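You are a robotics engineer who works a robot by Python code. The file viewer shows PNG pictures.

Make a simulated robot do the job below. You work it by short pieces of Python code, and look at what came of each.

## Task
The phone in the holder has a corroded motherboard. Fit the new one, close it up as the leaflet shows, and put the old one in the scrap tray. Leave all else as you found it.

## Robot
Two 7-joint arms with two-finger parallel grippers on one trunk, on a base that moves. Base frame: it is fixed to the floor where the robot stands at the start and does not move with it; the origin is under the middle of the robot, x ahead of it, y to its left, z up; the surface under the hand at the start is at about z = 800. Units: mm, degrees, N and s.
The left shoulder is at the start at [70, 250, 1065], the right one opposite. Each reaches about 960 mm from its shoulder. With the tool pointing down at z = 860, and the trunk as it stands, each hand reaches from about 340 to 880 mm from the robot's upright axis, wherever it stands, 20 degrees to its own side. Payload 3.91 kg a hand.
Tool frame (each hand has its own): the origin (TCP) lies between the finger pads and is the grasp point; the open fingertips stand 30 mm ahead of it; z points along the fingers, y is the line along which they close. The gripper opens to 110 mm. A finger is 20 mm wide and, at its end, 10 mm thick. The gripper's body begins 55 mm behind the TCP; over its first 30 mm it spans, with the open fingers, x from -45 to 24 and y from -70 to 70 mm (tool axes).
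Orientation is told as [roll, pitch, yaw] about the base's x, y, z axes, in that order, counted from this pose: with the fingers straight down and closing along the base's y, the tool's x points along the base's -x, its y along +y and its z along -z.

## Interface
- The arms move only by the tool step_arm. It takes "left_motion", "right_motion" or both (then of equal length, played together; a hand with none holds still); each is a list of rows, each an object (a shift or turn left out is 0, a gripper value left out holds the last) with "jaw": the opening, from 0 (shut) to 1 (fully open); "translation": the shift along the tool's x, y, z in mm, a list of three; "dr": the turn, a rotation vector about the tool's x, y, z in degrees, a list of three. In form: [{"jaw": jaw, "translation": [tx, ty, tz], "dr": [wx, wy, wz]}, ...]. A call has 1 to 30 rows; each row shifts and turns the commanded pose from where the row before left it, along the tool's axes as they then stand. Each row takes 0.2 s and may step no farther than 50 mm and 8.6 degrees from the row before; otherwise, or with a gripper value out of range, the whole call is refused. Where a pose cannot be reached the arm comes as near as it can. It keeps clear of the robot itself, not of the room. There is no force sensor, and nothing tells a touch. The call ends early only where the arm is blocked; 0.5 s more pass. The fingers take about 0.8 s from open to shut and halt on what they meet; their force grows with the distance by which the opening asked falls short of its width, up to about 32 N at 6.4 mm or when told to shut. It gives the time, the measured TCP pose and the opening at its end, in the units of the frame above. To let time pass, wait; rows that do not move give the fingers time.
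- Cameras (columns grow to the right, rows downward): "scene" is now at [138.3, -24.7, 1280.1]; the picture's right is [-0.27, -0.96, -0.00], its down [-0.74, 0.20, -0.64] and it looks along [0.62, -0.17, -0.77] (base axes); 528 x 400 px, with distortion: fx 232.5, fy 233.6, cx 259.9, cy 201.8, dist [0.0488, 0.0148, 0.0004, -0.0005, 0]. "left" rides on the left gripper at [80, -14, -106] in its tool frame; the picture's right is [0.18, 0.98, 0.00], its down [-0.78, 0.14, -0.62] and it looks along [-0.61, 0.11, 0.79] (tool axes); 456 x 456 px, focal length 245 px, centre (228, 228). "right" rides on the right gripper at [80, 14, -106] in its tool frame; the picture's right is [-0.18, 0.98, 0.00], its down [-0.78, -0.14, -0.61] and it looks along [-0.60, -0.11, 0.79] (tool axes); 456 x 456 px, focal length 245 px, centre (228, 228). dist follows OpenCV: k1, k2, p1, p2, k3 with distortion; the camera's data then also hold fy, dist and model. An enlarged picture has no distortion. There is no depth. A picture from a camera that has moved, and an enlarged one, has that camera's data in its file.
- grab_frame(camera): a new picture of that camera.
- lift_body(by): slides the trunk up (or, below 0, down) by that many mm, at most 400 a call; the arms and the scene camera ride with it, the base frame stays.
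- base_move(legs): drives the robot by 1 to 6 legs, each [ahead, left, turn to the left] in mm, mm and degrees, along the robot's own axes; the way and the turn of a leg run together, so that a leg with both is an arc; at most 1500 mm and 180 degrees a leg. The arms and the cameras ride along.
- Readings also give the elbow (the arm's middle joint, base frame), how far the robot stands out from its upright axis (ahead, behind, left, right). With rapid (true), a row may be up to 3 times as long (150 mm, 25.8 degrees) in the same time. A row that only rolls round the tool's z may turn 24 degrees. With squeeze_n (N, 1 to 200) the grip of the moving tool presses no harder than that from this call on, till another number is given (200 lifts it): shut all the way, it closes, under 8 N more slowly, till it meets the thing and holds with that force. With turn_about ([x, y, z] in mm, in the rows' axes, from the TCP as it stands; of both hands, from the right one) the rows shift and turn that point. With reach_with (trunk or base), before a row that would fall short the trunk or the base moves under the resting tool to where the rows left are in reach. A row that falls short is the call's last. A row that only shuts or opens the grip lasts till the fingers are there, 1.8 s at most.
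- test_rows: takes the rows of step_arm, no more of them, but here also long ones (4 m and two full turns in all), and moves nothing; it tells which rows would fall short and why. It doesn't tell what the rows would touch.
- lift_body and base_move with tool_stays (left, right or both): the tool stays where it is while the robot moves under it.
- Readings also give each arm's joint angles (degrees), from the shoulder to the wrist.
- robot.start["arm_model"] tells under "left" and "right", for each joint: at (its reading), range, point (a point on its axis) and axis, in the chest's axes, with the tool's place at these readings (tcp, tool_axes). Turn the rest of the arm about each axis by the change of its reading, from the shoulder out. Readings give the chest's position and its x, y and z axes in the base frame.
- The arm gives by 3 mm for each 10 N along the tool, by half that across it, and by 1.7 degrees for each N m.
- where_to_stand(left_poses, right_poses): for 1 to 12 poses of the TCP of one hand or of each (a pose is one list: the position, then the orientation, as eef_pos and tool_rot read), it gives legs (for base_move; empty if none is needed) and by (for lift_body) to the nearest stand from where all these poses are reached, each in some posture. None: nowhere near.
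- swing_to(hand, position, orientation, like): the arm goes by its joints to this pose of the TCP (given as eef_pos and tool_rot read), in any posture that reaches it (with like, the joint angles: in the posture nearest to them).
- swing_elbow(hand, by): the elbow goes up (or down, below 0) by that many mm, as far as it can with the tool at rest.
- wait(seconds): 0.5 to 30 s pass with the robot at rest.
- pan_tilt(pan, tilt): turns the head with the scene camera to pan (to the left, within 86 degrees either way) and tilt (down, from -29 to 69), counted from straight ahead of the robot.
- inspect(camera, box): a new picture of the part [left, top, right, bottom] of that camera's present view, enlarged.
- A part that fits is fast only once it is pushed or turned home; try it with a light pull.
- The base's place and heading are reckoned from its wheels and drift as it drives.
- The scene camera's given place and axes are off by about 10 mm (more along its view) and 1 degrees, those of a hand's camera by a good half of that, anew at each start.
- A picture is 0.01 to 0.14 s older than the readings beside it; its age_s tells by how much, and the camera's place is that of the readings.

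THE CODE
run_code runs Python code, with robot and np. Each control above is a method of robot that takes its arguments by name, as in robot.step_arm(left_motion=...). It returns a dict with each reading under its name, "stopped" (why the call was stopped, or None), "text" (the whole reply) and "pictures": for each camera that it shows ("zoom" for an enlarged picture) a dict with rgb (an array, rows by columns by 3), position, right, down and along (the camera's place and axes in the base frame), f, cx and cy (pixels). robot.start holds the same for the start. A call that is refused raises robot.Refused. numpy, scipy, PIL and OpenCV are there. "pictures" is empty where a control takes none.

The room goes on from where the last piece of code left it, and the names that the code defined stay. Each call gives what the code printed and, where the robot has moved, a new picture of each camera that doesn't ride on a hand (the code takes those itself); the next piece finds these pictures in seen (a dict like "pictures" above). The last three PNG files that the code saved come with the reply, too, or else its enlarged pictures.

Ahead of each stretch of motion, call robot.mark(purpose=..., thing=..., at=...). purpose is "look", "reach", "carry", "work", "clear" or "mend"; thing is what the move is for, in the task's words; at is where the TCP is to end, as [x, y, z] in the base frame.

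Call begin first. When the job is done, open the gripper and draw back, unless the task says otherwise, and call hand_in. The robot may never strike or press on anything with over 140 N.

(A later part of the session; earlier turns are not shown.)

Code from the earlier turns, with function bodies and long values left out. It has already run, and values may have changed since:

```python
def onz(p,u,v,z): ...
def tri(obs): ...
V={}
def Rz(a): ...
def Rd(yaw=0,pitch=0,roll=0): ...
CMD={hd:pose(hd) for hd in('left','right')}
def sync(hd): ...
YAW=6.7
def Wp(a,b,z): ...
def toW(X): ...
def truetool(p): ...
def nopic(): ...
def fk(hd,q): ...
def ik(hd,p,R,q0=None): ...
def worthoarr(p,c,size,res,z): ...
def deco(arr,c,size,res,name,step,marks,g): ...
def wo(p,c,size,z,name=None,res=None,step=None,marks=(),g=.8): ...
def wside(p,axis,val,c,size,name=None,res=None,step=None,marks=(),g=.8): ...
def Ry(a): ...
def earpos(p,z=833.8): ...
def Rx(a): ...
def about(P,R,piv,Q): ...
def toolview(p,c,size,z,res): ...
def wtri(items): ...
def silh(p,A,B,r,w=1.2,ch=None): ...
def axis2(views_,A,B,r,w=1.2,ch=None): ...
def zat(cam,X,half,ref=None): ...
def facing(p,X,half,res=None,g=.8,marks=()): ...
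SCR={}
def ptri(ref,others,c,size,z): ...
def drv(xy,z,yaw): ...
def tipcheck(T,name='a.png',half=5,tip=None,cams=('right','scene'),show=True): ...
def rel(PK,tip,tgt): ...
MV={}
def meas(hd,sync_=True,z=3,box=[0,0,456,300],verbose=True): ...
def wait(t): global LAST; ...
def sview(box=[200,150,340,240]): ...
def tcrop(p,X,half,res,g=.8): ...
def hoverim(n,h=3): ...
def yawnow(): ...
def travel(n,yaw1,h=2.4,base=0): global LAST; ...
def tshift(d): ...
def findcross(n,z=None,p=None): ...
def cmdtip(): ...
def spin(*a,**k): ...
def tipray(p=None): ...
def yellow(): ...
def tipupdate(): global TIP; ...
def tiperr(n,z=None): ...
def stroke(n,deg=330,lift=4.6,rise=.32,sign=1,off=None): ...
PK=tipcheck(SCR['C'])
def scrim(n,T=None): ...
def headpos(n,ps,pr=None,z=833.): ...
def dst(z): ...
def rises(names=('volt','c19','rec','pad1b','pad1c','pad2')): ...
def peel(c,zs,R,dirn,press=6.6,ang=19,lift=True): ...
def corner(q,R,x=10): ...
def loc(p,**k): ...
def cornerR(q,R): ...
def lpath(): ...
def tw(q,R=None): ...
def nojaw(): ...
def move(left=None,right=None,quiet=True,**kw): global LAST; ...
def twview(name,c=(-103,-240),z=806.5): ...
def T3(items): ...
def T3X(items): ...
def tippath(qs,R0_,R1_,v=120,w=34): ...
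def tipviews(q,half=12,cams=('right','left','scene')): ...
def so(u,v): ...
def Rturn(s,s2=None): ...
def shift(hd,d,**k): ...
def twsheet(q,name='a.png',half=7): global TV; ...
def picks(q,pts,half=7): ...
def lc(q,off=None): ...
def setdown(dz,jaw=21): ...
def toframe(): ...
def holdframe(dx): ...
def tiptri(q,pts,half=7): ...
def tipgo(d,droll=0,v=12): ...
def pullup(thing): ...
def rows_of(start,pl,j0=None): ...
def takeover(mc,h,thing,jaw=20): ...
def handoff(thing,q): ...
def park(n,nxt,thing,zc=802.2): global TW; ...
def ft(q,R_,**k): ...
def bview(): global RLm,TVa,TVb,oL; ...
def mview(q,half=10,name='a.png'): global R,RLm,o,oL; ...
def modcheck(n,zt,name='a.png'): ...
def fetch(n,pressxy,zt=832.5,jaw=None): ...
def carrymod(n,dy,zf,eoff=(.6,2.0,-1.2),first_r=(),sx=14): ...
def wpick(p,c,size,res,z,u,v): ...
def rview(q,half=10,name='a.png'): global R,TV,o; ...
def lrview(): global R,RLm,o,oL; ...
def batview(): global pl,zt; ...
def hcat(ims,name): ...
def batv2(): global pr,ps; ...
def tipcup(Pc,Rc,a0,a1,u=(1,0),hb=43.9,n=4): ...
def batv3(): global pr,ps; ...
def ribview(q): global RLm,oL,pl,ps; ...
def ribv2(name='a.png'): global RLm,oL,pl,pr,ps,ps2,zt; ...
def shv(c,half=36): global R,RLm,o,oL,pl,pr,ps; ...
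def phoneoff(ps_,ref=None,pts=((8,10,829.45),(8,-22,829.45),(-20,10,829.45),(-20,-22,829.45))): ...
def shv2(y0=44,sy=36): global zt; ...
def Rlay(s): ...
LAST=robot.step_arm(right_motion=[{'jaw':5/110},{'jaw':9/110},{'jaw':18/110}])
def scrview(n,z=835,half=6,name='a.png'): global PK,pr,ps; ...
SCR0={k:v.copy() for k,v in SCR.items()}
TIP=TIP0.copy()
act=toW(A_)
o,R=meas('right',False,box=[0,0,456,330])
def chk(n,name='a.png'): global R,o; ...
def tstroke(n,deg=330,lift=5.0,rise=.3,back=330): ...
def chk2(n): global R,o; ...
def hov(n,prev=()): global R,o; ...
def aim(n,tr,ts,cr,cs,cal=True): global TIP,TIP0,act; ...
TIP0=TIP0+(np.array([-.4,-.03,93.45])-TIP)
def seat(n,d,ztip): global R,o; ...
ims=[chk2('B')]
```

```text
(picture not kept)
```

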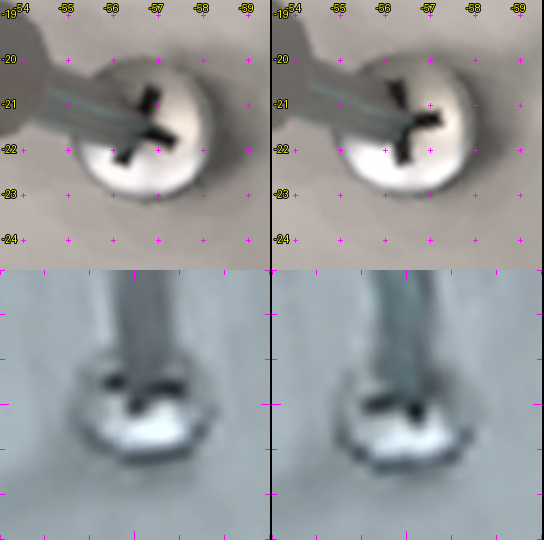

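```python
OFFS=np.array([.3,1.55]);ims=[]
for k in range(2):
    tstroke('B');ims.append(chk2('B'))
hcat(ims,'a.png')
```

```text
B t 770.1 q7 168.3 tip [ 0.05  0.37 -0.21] cmd [ 0.21  2.28 -3.5 ] TIP [-2.02  0.17 93.45]
B t 777.3 q7 168.0 tip [ 0.03  0.42 -0.45] cmd [ 0.25  2.07 -3.8 ] TIP [-2.53  0.27 93.45]
at 777 s; pictures: scene, z.png, a.png
```

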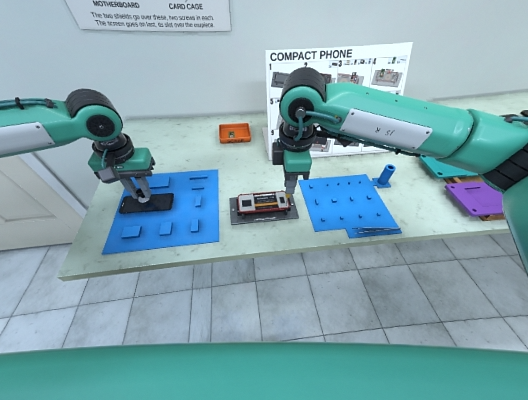

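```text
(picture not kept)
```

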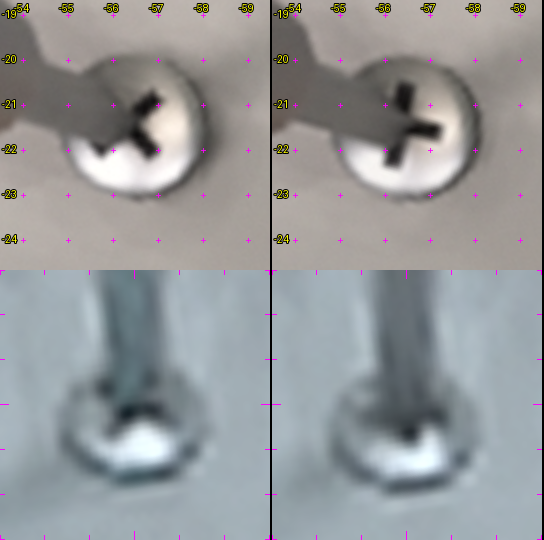

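```python
TIP0=TIP0+[.65,0,0];tipupdate();OFFS=np.array([.3,1.25])
tstroke('B',deg=200);ims.append(chk2('B'))
spin(-45,dz=.05);ims.append(chk2('B'))
hcat(ims,'a.png')
```

```text
B t 783.2 q7 37.8 tip [ 0.3  -0.22 -0.09] cmd [ 0.17  1.47 -3.98] TIP [-1.86  0.02 93.45]
B t 783.9 q7 82.8 tip [ 0.05 -0.44 -1.08] cmd [ 0.05  1.49 -4.03] TIP [-1.98  0.02 93.45]
at 784 s; pictures: scene, z.png, a.png
```

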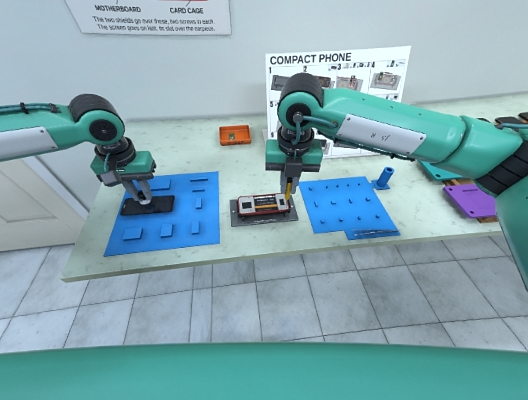

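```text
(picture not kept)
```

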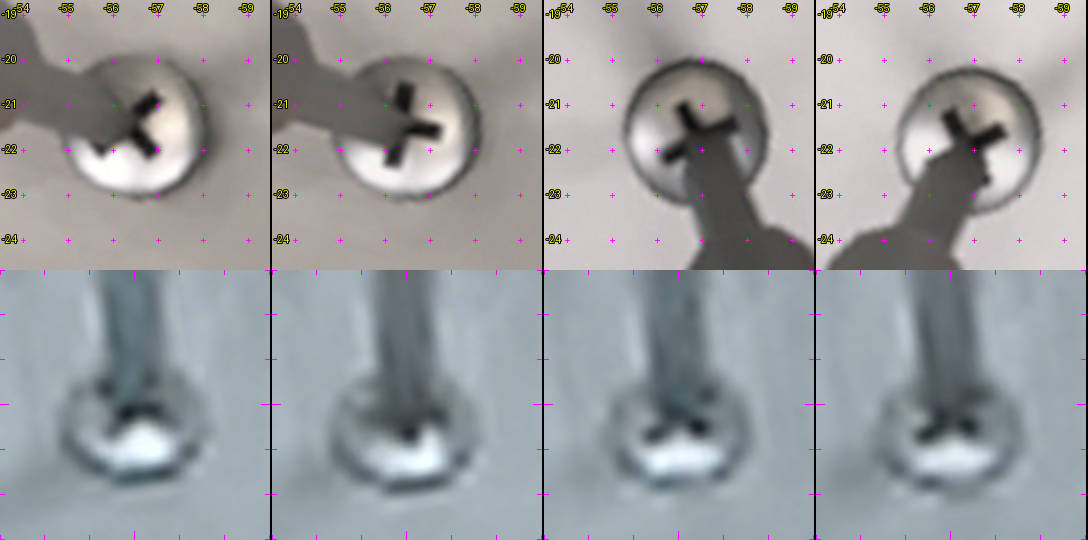

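```python
SCR['D'][:2]=(-21.3,36.8);OFFS=np.array([.3,.8])
robot.mark(purpose='reach',thing='screw D',at=drv(SCR['D'][:2],836,55)['p'].tolist())
travel('D',55,h=2.9,base=1.5)
hov('D','AB')
```

```text
D t 786.8 q7 -154.6 tip [-0.05  0.06  7.09] cmd [0.07 0.62 4.4 ] TIP [-1.71  0.11 93.45]
A [ 15.88 -59.75 831.79] [0.04 0.04] ang 25 score 0.74 scene-only z 831.70
B [-21.64 -56.55 831.73] [0.02 0.02] ang 25 score 0.67 scene-only z 831.73
at 787 s; pictures: scene, b.png, z.png, a.png
```

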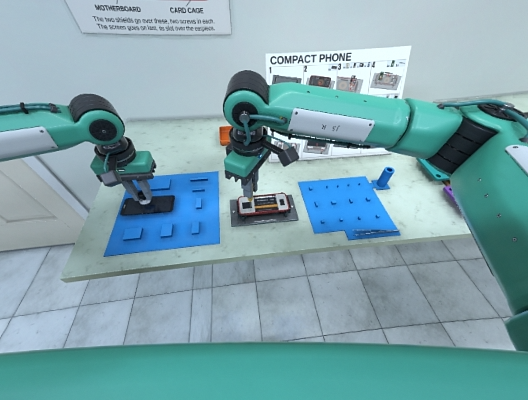

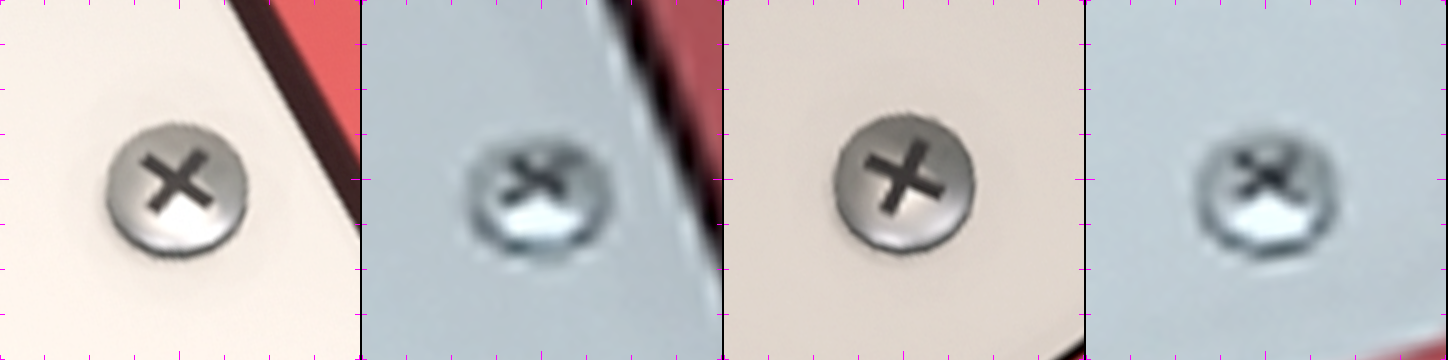

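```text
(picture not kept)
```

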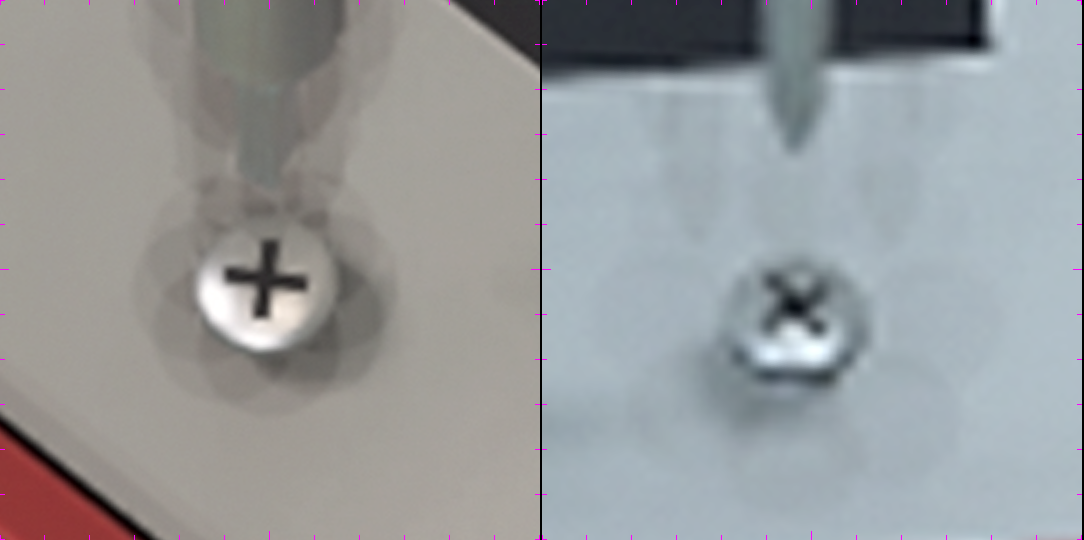

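```python
S1={k:v.copy() for k,v in SCR.items()};SCR.update({k:v.copy() for k,v in SCR0.items()})
for n in 'ABCD':
    try: headpos(n,V['s15'],V['r15z'],831.6)
    except Exception as e: print(n,e)
SCR.update(S1)
a_,b_=aim('D',(264,186),(794,154),(265,279),(793,303))
print(toW(o+R@TIP))
```

```text
A [ 15.53 -59.68 831.84] [0.02 0.02] ang 0 score 0.76 scene-only z 831.76
B [-22.25 -56.42 832.2 ] [0.13 0.13] ang 75 score 0.31 scene-only z 831.31
C [ 21.43  37.16 831.75] [0.05 0.05] ang 0 score 0.64 scene-only z 831.66
D [-21.62  37.03 831.77] [0.03 0.03] ang 0 score 0.67 scene-only z 831.83
tip [-21.01  37.19 838.37] [0.03 0.03] screw [-21.06  37.15 832.96] [0.05 0.05] TIP meas [-2.17  0.03 93.72] est [-1.71  0.11 93.45] tip-screw [0.05 0.04 5.41]
[-21.35  36.86 838.64]
at 787 s; pictures: none, as the robot has not moved
```

```python
TIP0=TIP0+[-.15,0,0];tipupdate();SCR['D'][:2]=(-21.06,37.15)
seat('D',(0,0),838.0)
```

```text
[-0.23 -0.23  0.33] [-0.05  0.39 -3.9 ] [-1.87  0.08 93.45]
at 788 s; pictures: scene, z.png, a.png
```

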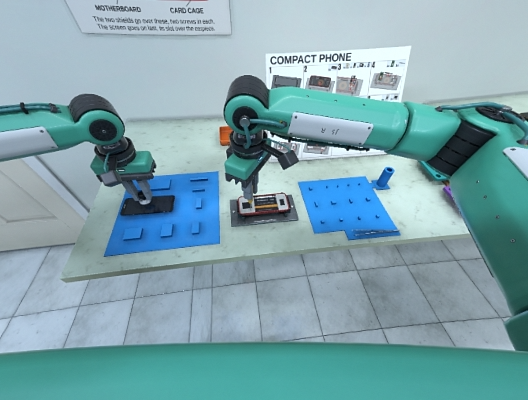

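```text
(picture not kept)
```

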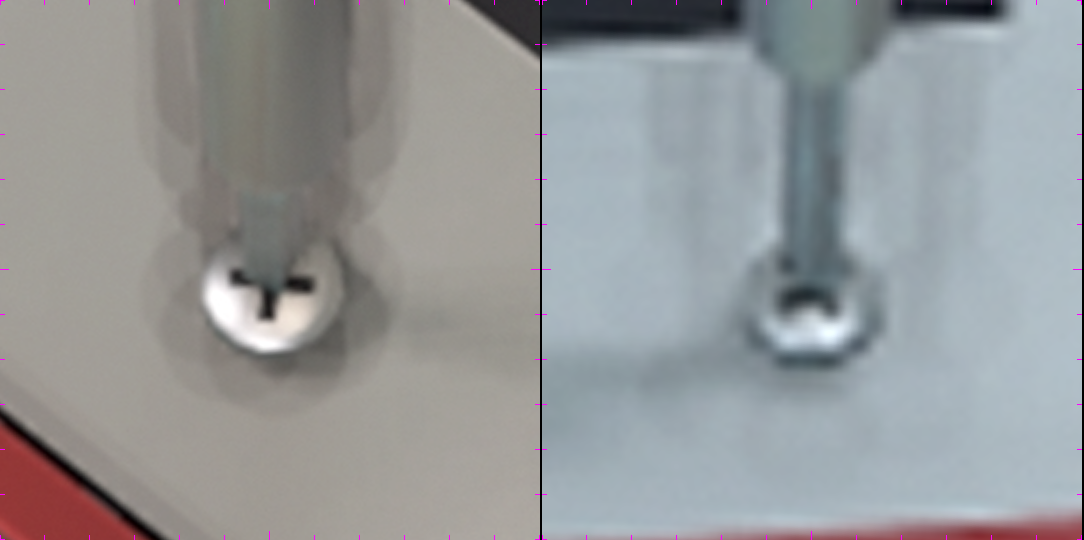

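```python
OFFS=np.array([.1,.75])
spin(-330,pre=[.4],dz=.3);ims=[chk2('D')]
tstroke('D',lift=5.6);ims.append(chk2('D'))
hcat(ims,'a.png')
```

```text
D t 791.8 q7 172.6 tip [-0.23 -0.32  0.22] cmd [-0.12 -0.14 -4.6 ] TIP [-1.33  0.1  93.45]
D t 799.7 q7 172.1 tip [-0.28 -0.82 -0.13] cmd [ 0.03 -0.79 -4.9 ] TIP [ 0.21  0.04 93.45]
at 800 s; pictures: scene, z.png, a.png
```

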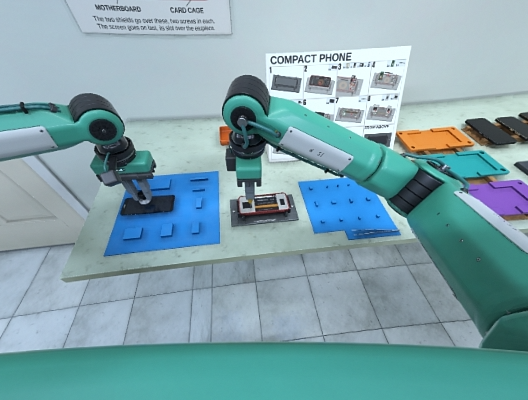

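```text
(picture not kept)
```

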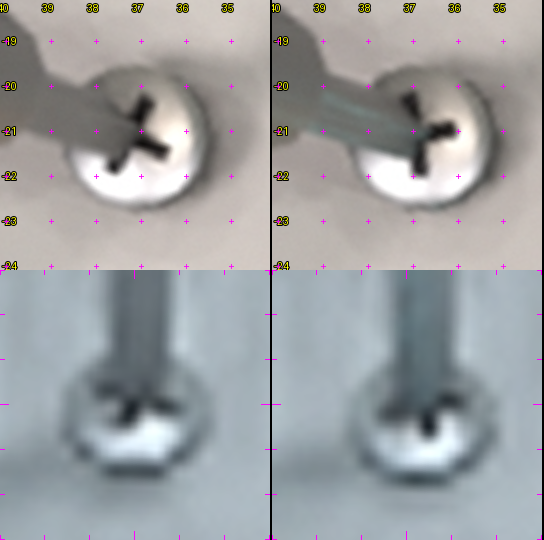

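```python
TIP0=TIP0+[-.4,0,0];tipupdate();SCR['D'][:2]=(-21.1,36.8);OFFS=np.array([.3,.15])
def tstroke2(n,deg=330,lift=5.6,rise=.3,back=330):
    global o,R
    e=SCR[n][:2]+OFFS-cmdtip()[:2]
    spin(back,pre=[tshift([*e,lift])],post=[lift/2]*2)
    tipupdate();o,R=meas('right',False,box=[0,0,456,330],verbose=False);d=toW(o+R@TIP)-SCR[n];print('landed',d,TIP)
    if np.hypot(*d[:2])>.85:
        sview([200,140,340,240]);scrview(n,833);raise RuntimeError('off')
    spin(-deg,dz=rise*deg/330)
ims=[]
for k in range(2):
    tstroke2('D');ims.append(chk2('D'))
hcat(ims,'a.png')
```

```text
landed [ 0.25 -0.62  0.62] [-0.08  0.06 93.45]
D t 807.5 q7 171.7 tip [ 0.73  0.9  -0.84] cmd [ 0.18  0.18 -5.2 ] TIP [-0.18  0.12 93.45]
landed [ 0.11 -0.03  0.23] [-0.38  0.01 93.45]
D t 815.2 q7 172.0 tip [ 1.45  0.88 -0.96] cmd [ 0.54  1.03 -5.5 ] TIP [-1.16  0.04 93.45]
at 815 s; pictures: scene, z.png, a.png
```

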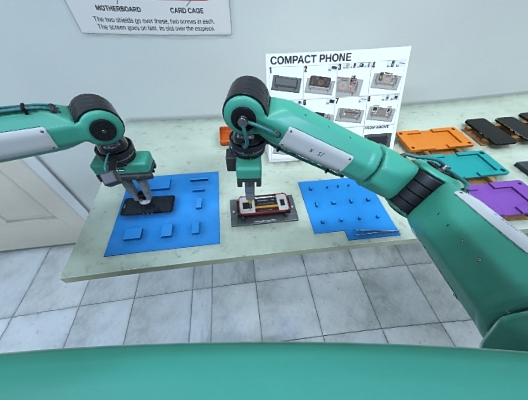

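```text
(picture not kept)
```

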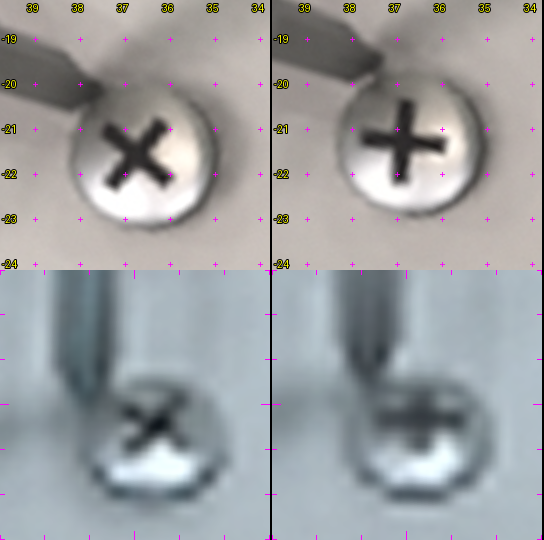

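```python
print(LAST['text'][:1500])
print([j['range'] for j in robot.start['arm_model']['right']['joints']] if 'joints' in robot.start['arm_model']['right'] else robot.start['arm_model']['right'].keys())
o,R=meas('right',False,box=[0,0,456,330])
print(toW(np.array(LAST['right_eef_pos'])),toW(CMD['right'][0]))
q=Wp(*SCR['D'][:2],832);p1=zat('right',q,13,MV['right']);p2=zat('scene',q,20);p2['delta']=MV['scene']['delta'];headpos('D',p2,p1,832.);nopic()
```

```text
time_s: 815.2
left_eef_pos: [534.2, 84.5, 872.3]
left_tool_rot: [-0.2, -0.1, 5.7]
left_width: 18.6
left_joint angles: [89.3, 57.7, -95.0, 112.5, 87.3, -84.7, 60.7]
left_elbow: [302.4, 375.8, 1102.0]
right_eef_pos: [498.7, -194.4, 923.0]
right_tool_rot: [-0.2, 0.1, 91.7]
right_width: 12.2
right_joint angles: [69.3, 13.8, -64.8, 105.6, -105.9, 113.8, 172.0]
right_elbow: [440.3, -532.8, 974.0]
right joints allow a turn about the tool's z of: [0.0, -340.0]
trunk travel left (down, up): [-537.0, 403.0]
robot x, y, heading: [0.7, -202.3, -0.2]
stands out: [587.0, 290.0, 653.0, 399.0]
chest position: [3.2, -200.5, 1102.7]
chest axes: [[1.0, -0.0029, -0.0039], [0.0029, 1.0, -0.0013], [0.0039, 0.0013, 1.0]]
head pan, tilt: [-0.1, 49.9]
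dict_keys(['at', 'range', 'point', 'axis', 'slides', 'tcp', 'tool_axes'])
meas right [-19.85  36.83 924.07] err [0.77 0.16 4.57] [-0.19 -0.08 -0.01]
[-20.55  35.94 923.  ] [-20.63  36.67 919.5 ]
D [-21.33  36.55 831.86] [0.13 0.13] ang 85 score 0.73 scene-only z 831.73
at 815 s; pictures: z.png
```

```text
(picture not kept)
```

```python
SCR['D'][:2]=(-21.3,36.6);OFFS=np.array([.15,.45])
e=SCR['D'][:2]+OFFS-cmdtip()[:2]
spin(240,pre=[tshift([0,0,5.6]),tshift([*e,0])],post=[2.8]*2)
tipupdate();o,R=meas('right',False,box=[0,0,456,330],verbose=False);print('landed',toW(o+R@TIP)-SCR['D'],TIP,LAST['right_joint angles'])
sview([200,140,340,240]);scrview('D',832.5)
```

```text
landed [-0.57  0.42 -0.19] [-1.15 -0.06 93.45] [86.1, 18.3, -83.5, 106.0, -92.5, 96.3, -64.3]
at 818 s; pictures: scene, z.png, a.png
```

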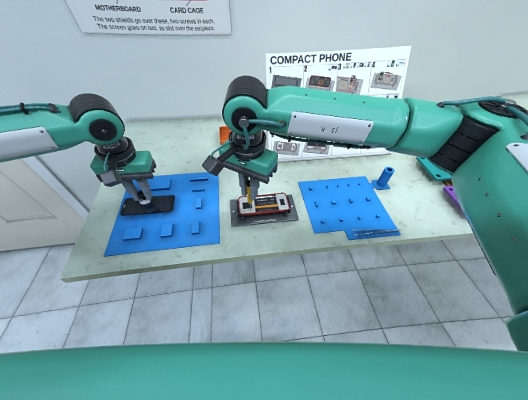

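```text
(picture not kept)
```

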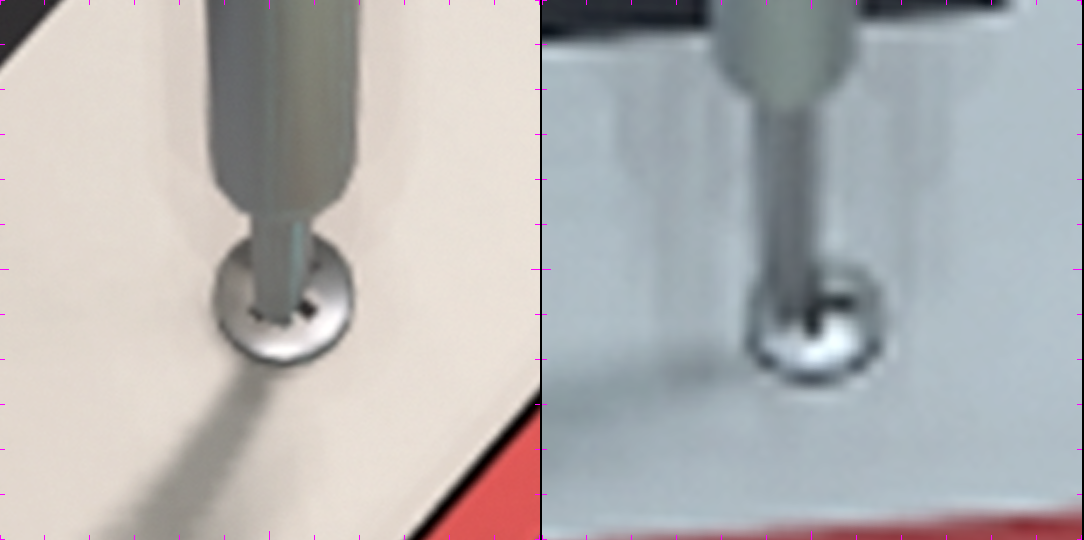

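```python
spin(-170,pre=[tshift([.5,-.5,0])],dz=.15);ims=[chk2('D')]
spin(-45,dz=.05);ims.append(chk2('D'))
hcat(ims,'a.png')
```

```text
D t 820.5 q7 104.8 tip [ 1.1  -0.66 -0.38] cmd [ 0.55 -0.07 -5.65] TIP [-1.21 -0.08 93.45]
D t 821.2 q7 149.9 tip [ 0.81 -0.39 -0.23] cmd [ 0.36  0.05 -5.7 ] TIP [-1.39  0.05 93.45]
at 821 s; pictures: scene, z.png, a.png
```

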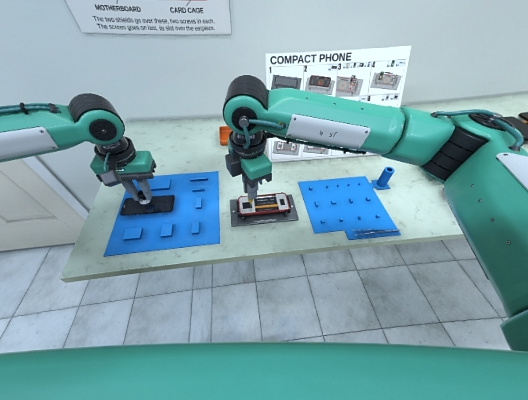

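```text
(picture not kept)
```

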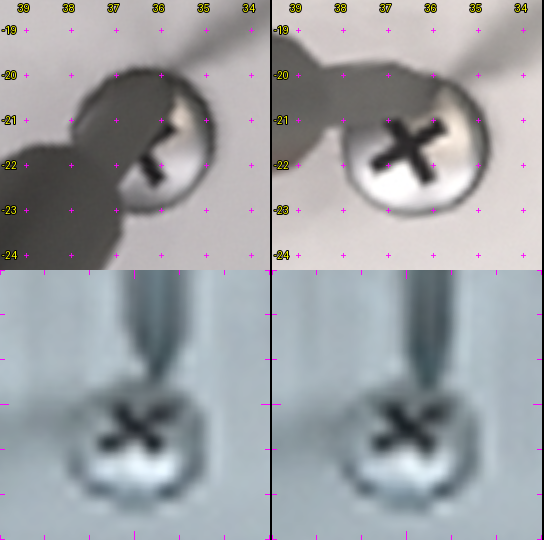

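```python
spin(72,pre=[tshift([0,0,5.0]),tshift([-.8,.2,0])],post=[2.5]*2)
tipupdate();o,R=meas('right',False,box=[0,0,456,330],verbose=False);print('landed',toW(o+R@TIP)-SCR['D'],TIP,LAST['right_joint angles'])
sview([200,140,340,240]);scrview('D',832.5)
```

```text
landed [ 0.21 -0.61 -0.56] [-1.33  0.05 93.45] [84.3, 18.1, -81.4, 105.7, -94.0, 98.3, 78.2]
at 823 s; pictures: scene, z.png, a.png
```

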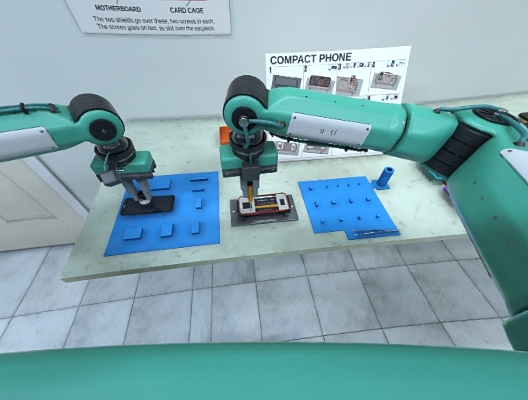

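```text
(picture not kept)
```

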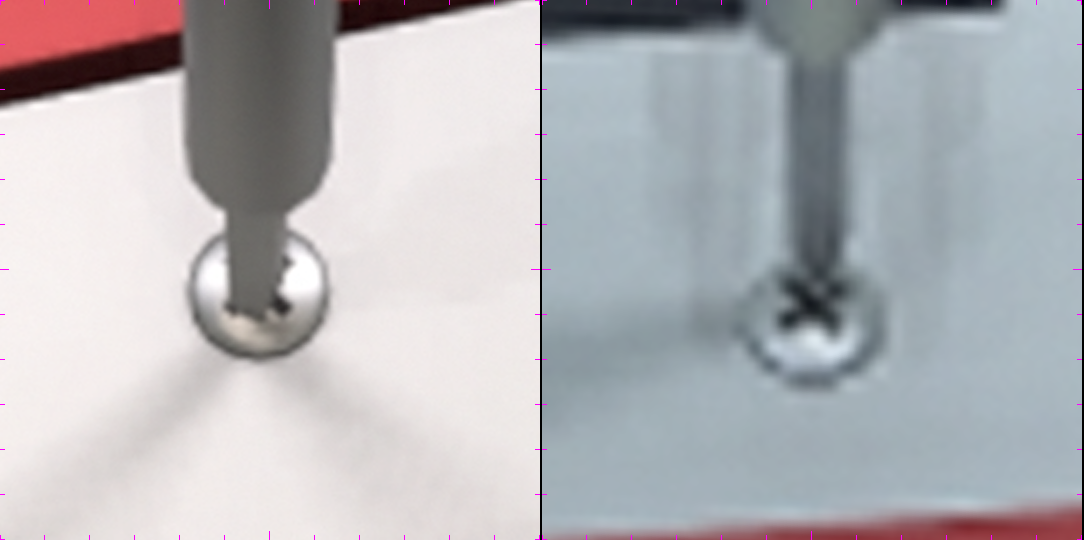

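```python
spin(-50,pre=[tshift([-.45,0,0])]);ims=[chk2('D')];hcat(ims,'b.png');scrview('D',832.5)
```

```text
D t 824.1 q7 127.9 tip [-0.63  0.06 -0.83] cmd [-0.89  0.26 -5.7 ] TIP [-1.38  0.09 93.45]
at 824 s; pictures: scene, b.png, z.png, a.png
```

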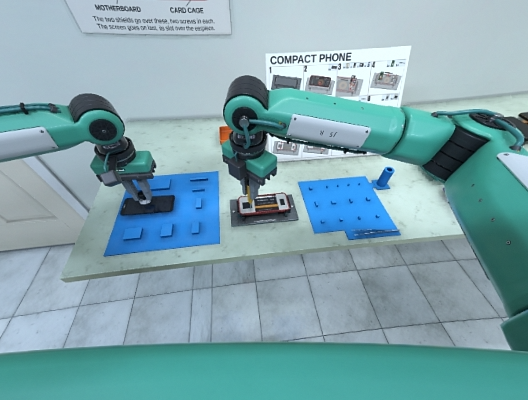

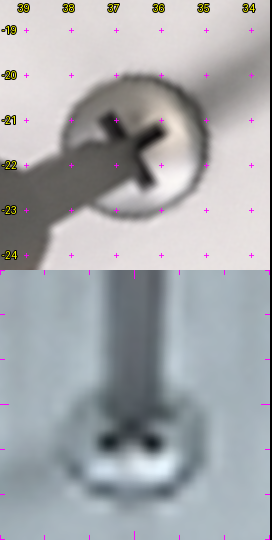

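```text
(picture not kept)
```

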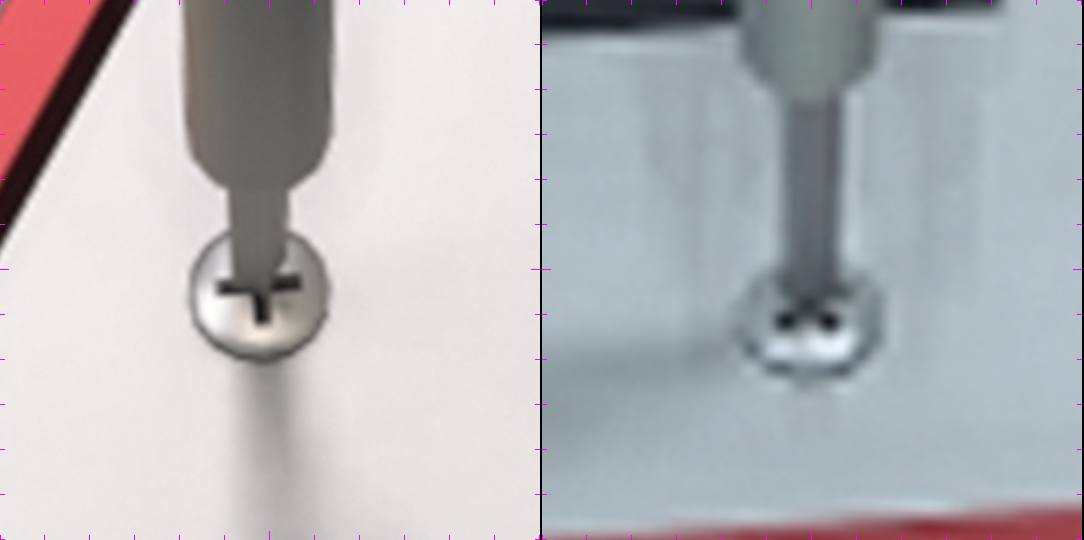

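```python
SCR['C'][:2]=(21.6,36.7);OFFS=np.array([0,.6])
robot.mark(purpose='reach',thing='screw C',at=drv(SCR['C'][:2],836,55)['p'].tolist())
travel('C',55,h=1.2,base=1.5)
hov('C','D')
```

```text
C t 827.5 q7 -160.8 tip [ 0.07 -0.03  5.92] cmd [-0.16  0.5   2.7 ] TIP [-1.2   0.16 93.45]
D [-21.5   36.54 831.47] [0.03 0.03] ang 30 score 0.75 scene-only z 831.29
at 828 s; pictures: scene, b.png, z.png, a.png
```

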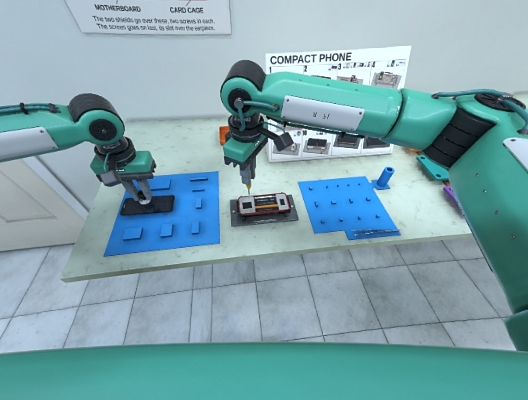

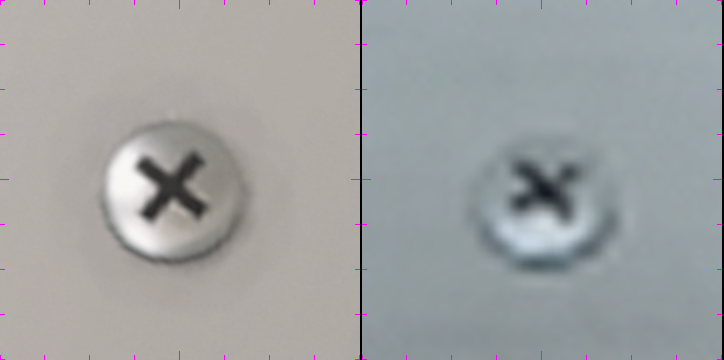

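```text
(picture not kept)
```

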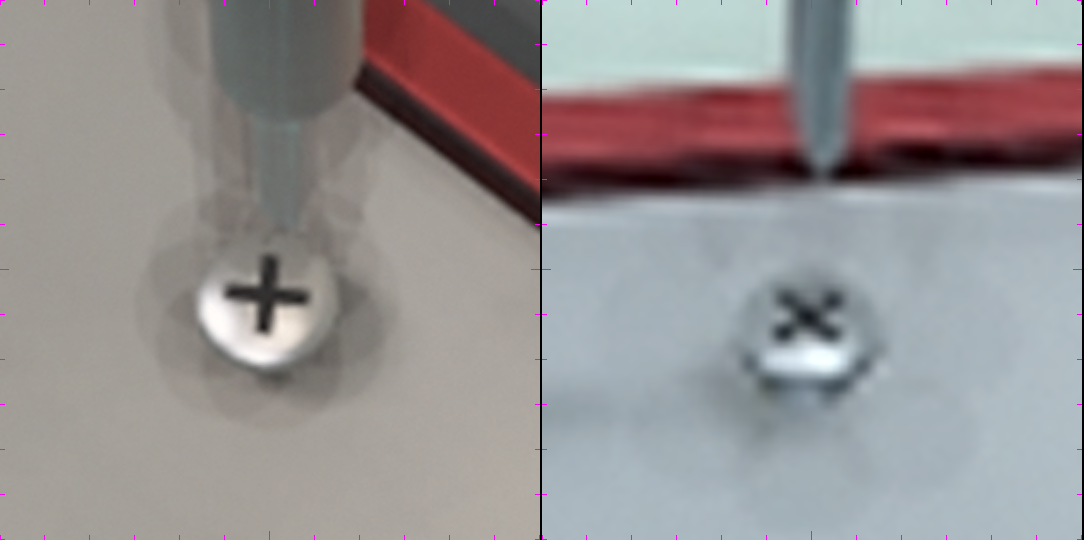

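```python
a_,b_=aim('C',(284,231),(823,178),(267,294),(808,314))
T_=R.T@(Wp(*a_)-o);print(T_)
TIP0=TIP0+np.array([*(T_-TIP)[:2]*.7,0]);tipupdate();SCR['C'][:2]=b_[:2]
d=(b_-a_)[:2];seat('C',d*1.1,a_[2]-.1)
```

```text
tip [ 21.68  36.38 837.43] [0.06 0.06] screw [ 21.56  36.75 833.01] [0.03 0.03] TIP meas [-0.98 -0.01 93.53] est [-1.2   0.16 93.45] tip-screw [ 0.12 -0.37  4.42]
[-0.98 -0.01 93.53]
[-0.75  0.09  1.08] [-0.22  0.62 -4.93] [-1.03  0.   93.45]
at 829 s; pictures: scene, z.png, a.png
```

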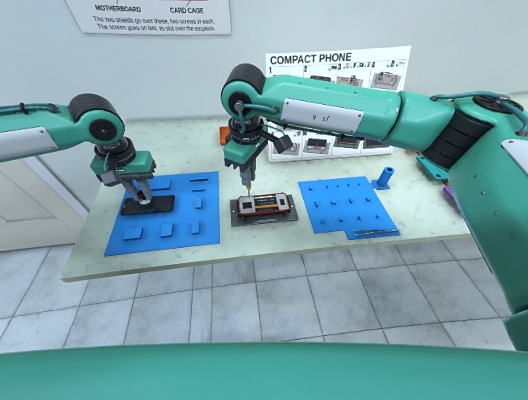

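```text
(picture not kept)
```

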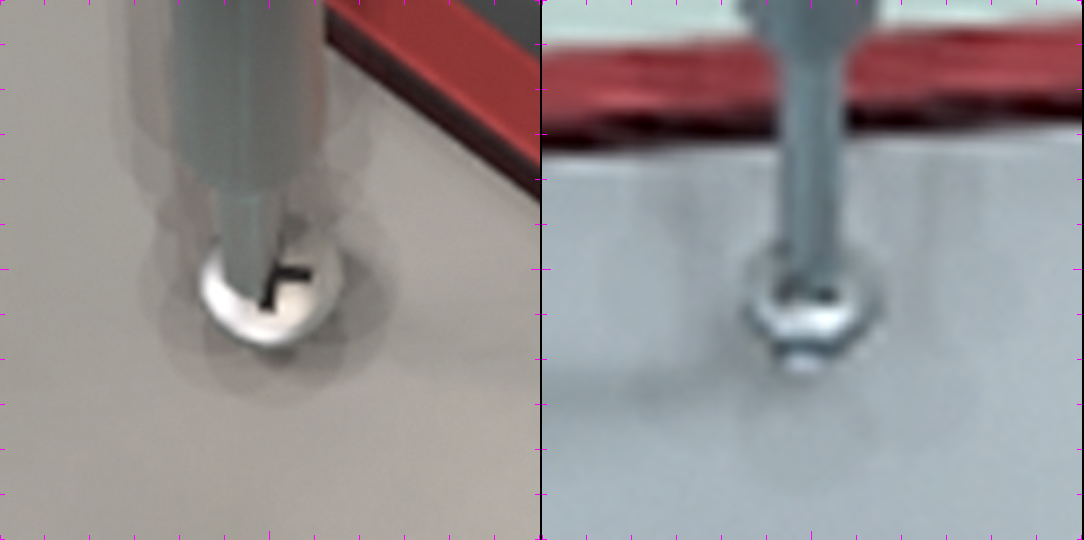

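```python
spin(-312,pre=[tshift([.55,0,0])],dz=.3);ims=[chk2('C')];hcat(ims,'b.png')
```

```text
C t 832.0 q7 150.8 tip [0.43 0.28 0.15] cmd [ 0.41  0.93 -5.23] TIP [-1.32 -0.14 93.45]
at 832 s; pictures: scene, z.png, b.png
```

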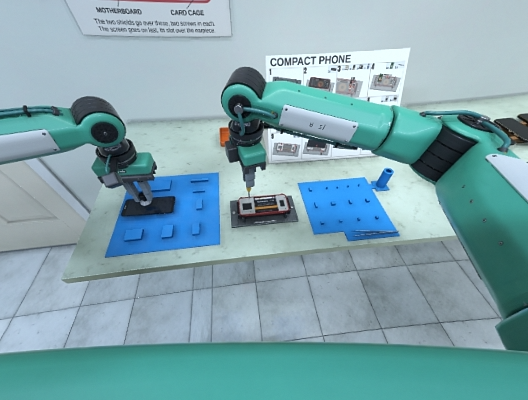

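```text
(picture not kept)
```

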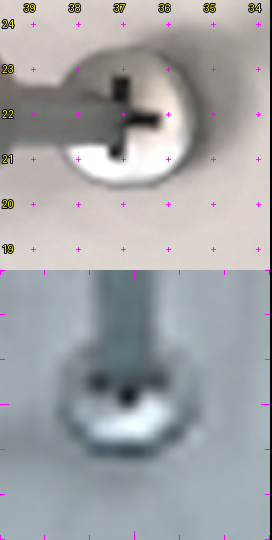

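```python
SCR['C'][:2]=(21.85,36.95);OFFS=np.array([.25,.65]);ims=[]
for k in range(3):
    tstroke2('C',deg=312,back=312,lift=5.2,rise=.42 if k==0 else .32);ims.append(chk2('C'))
hcat(ims,'a.png')
```

```text
landed [-0.08  0.04 -0.04] [-1.24  0.01 93.45]
C t 838.4 q7 150.0 tip [ 0.17  0.18 -0.13] cmd [ 0.21  1.03 -5.63] TIP [-1.56 -0.2  93.45]
landed [ 0.04  0.24 -0.28] [-1.54  0.   93.45]
C t 844.9 q7 151.1 tip [ 0.07  0.35 -0.41] cmd [ 0.21  0.95 -5.93] TIP [-1.7  -0.18 93.45]
landed [ 0.11  0.18 -0.46] [-1.67 -0.02 93.45]
C t 851.4 q7 151.0 tip [ 0.1   0.41 -0.66] cmd [ 0.23  0.88 -6.23] TIP [-1.8  -0.18 93.45]
at 851 s; pictures: scene, z.png, a.png
```

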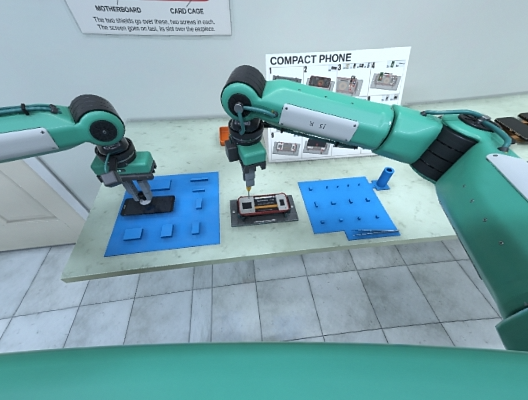

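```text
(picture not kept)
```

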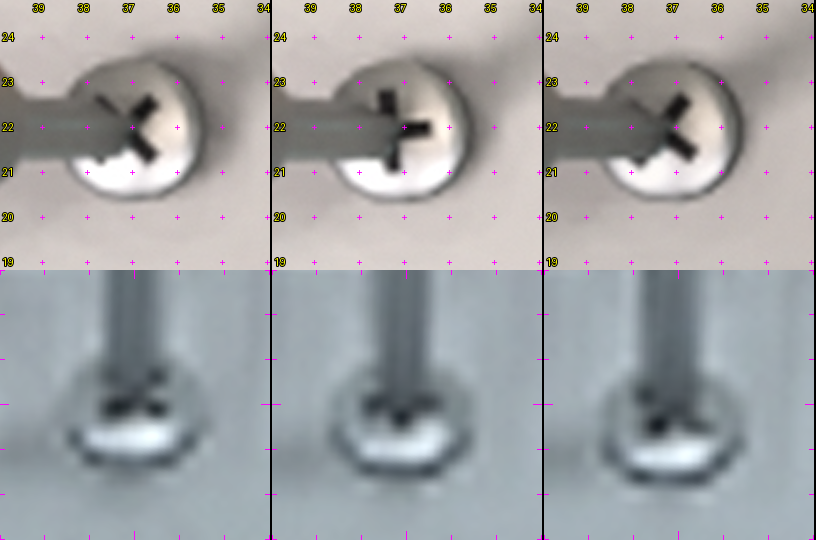

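```python
SCR['C'][:2]=(21.9,37.1);OFFS=np.array([.2,.5])
tstroke2('C',deg=245,back=264,lift=5.2,rise=.25);ims.append(chk2('C'))
hcat(ims,'a.png')
```

```text
landed [ 0.14  0.15 -0.75] [-1.77 -0.05 93.45]
C t 857.1 q7 131.9 tip [-0.27  0.41 -0.86] cmd [-0.23  1.09 -6.42] TIP [-2.37  0.03 93.45]
at 857 s; pictures: scene, z.png, a.png
```

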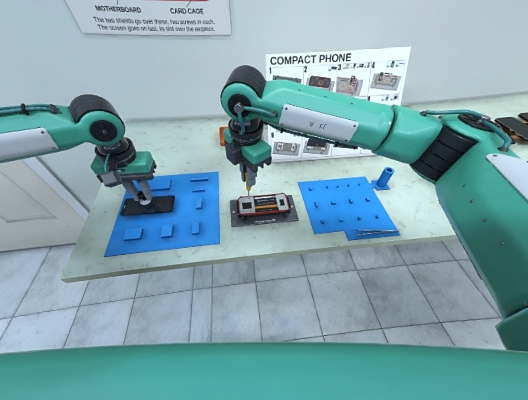

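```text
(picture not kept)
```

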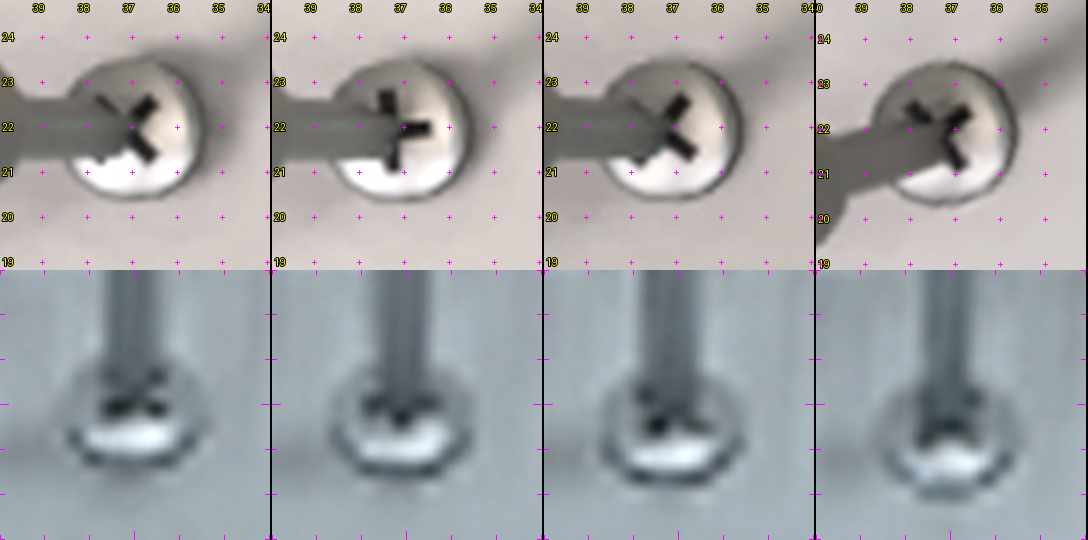

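```python
y0=yawnow();print(y0)
p0=CMD['right'][0]
wr=[shift('right',(0,0,12),v=35),dict(p=p0+[0,0,26]+Rz(YAW)@[3,-25,0],R=Rd(yaw=y0+25),v=120,w=80),dict(p=Wp(40,-170,972),R=Rd(yaw=-140),v=200,w=80),dict(p=Wp(54,-335,982),R=Rd(yaw=-95),v=200,w=80),dict(**drv((55.65,-365.0),880,-90),v=90),dict(**drv((55.65,-365.0),866,-90),v=40)]
robot.mark(purpose='carry',thing='screwdriver to its stand',at=wr[-1]['p'].tolist())
move(right=wr,rapid=True)
tipupdate();o,R=meas('right',False,box=[0,0,456,400]);print(toW(o+R@TIP),TIP,LAST['right_joint angles'])
oL,RLm=meas('left',False,box=[0,0,456,400])
sview([60,120,440,260]);ps=zat('scene',Wp(55.6,-365.1,870),30);ps['delta']=MV['scene']['delta'];pr=zat('right',Wp(55.6,-365.1,865),24,MV['right'])
pS=zat('scene',Wp(0,0,830),72);pS['delta']=MV['scene']['delta'];V['s_screwed']=pS;nopic()
hcat([wo(pr,(55.6,-365.1),(36,36),861,res=14),facing(ps,Wp(55.6,-365.1,866),18,res=14)[0]],'a.png')
hcat([wo(pS,(0,0),(70,140),831.6,res=12)],'b.png')
hcat([wo(MV['left'],(45.5,307.8),(76,148),812.5,res=11)],'c.png')
```

```text
-237.99999999999994
meas right [  56.12 -363.87  965.52] err [ 0.5  -1.23  6.07] [-0.16  0.02 -0.36]
[  55.69 -366.71  872.08] [-2.59 -0.38 93.45] [83.0, 56.0, -74.1, 91.8, -93.9, 100.1, -61.6]
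meas left [ 46.53 308.48 871.53] err [ 1.03 -1.02  1.53] [-0.16 -0.05 -0.02]
at 861 s; pictures: scene, a.png, b.png, c.png
```

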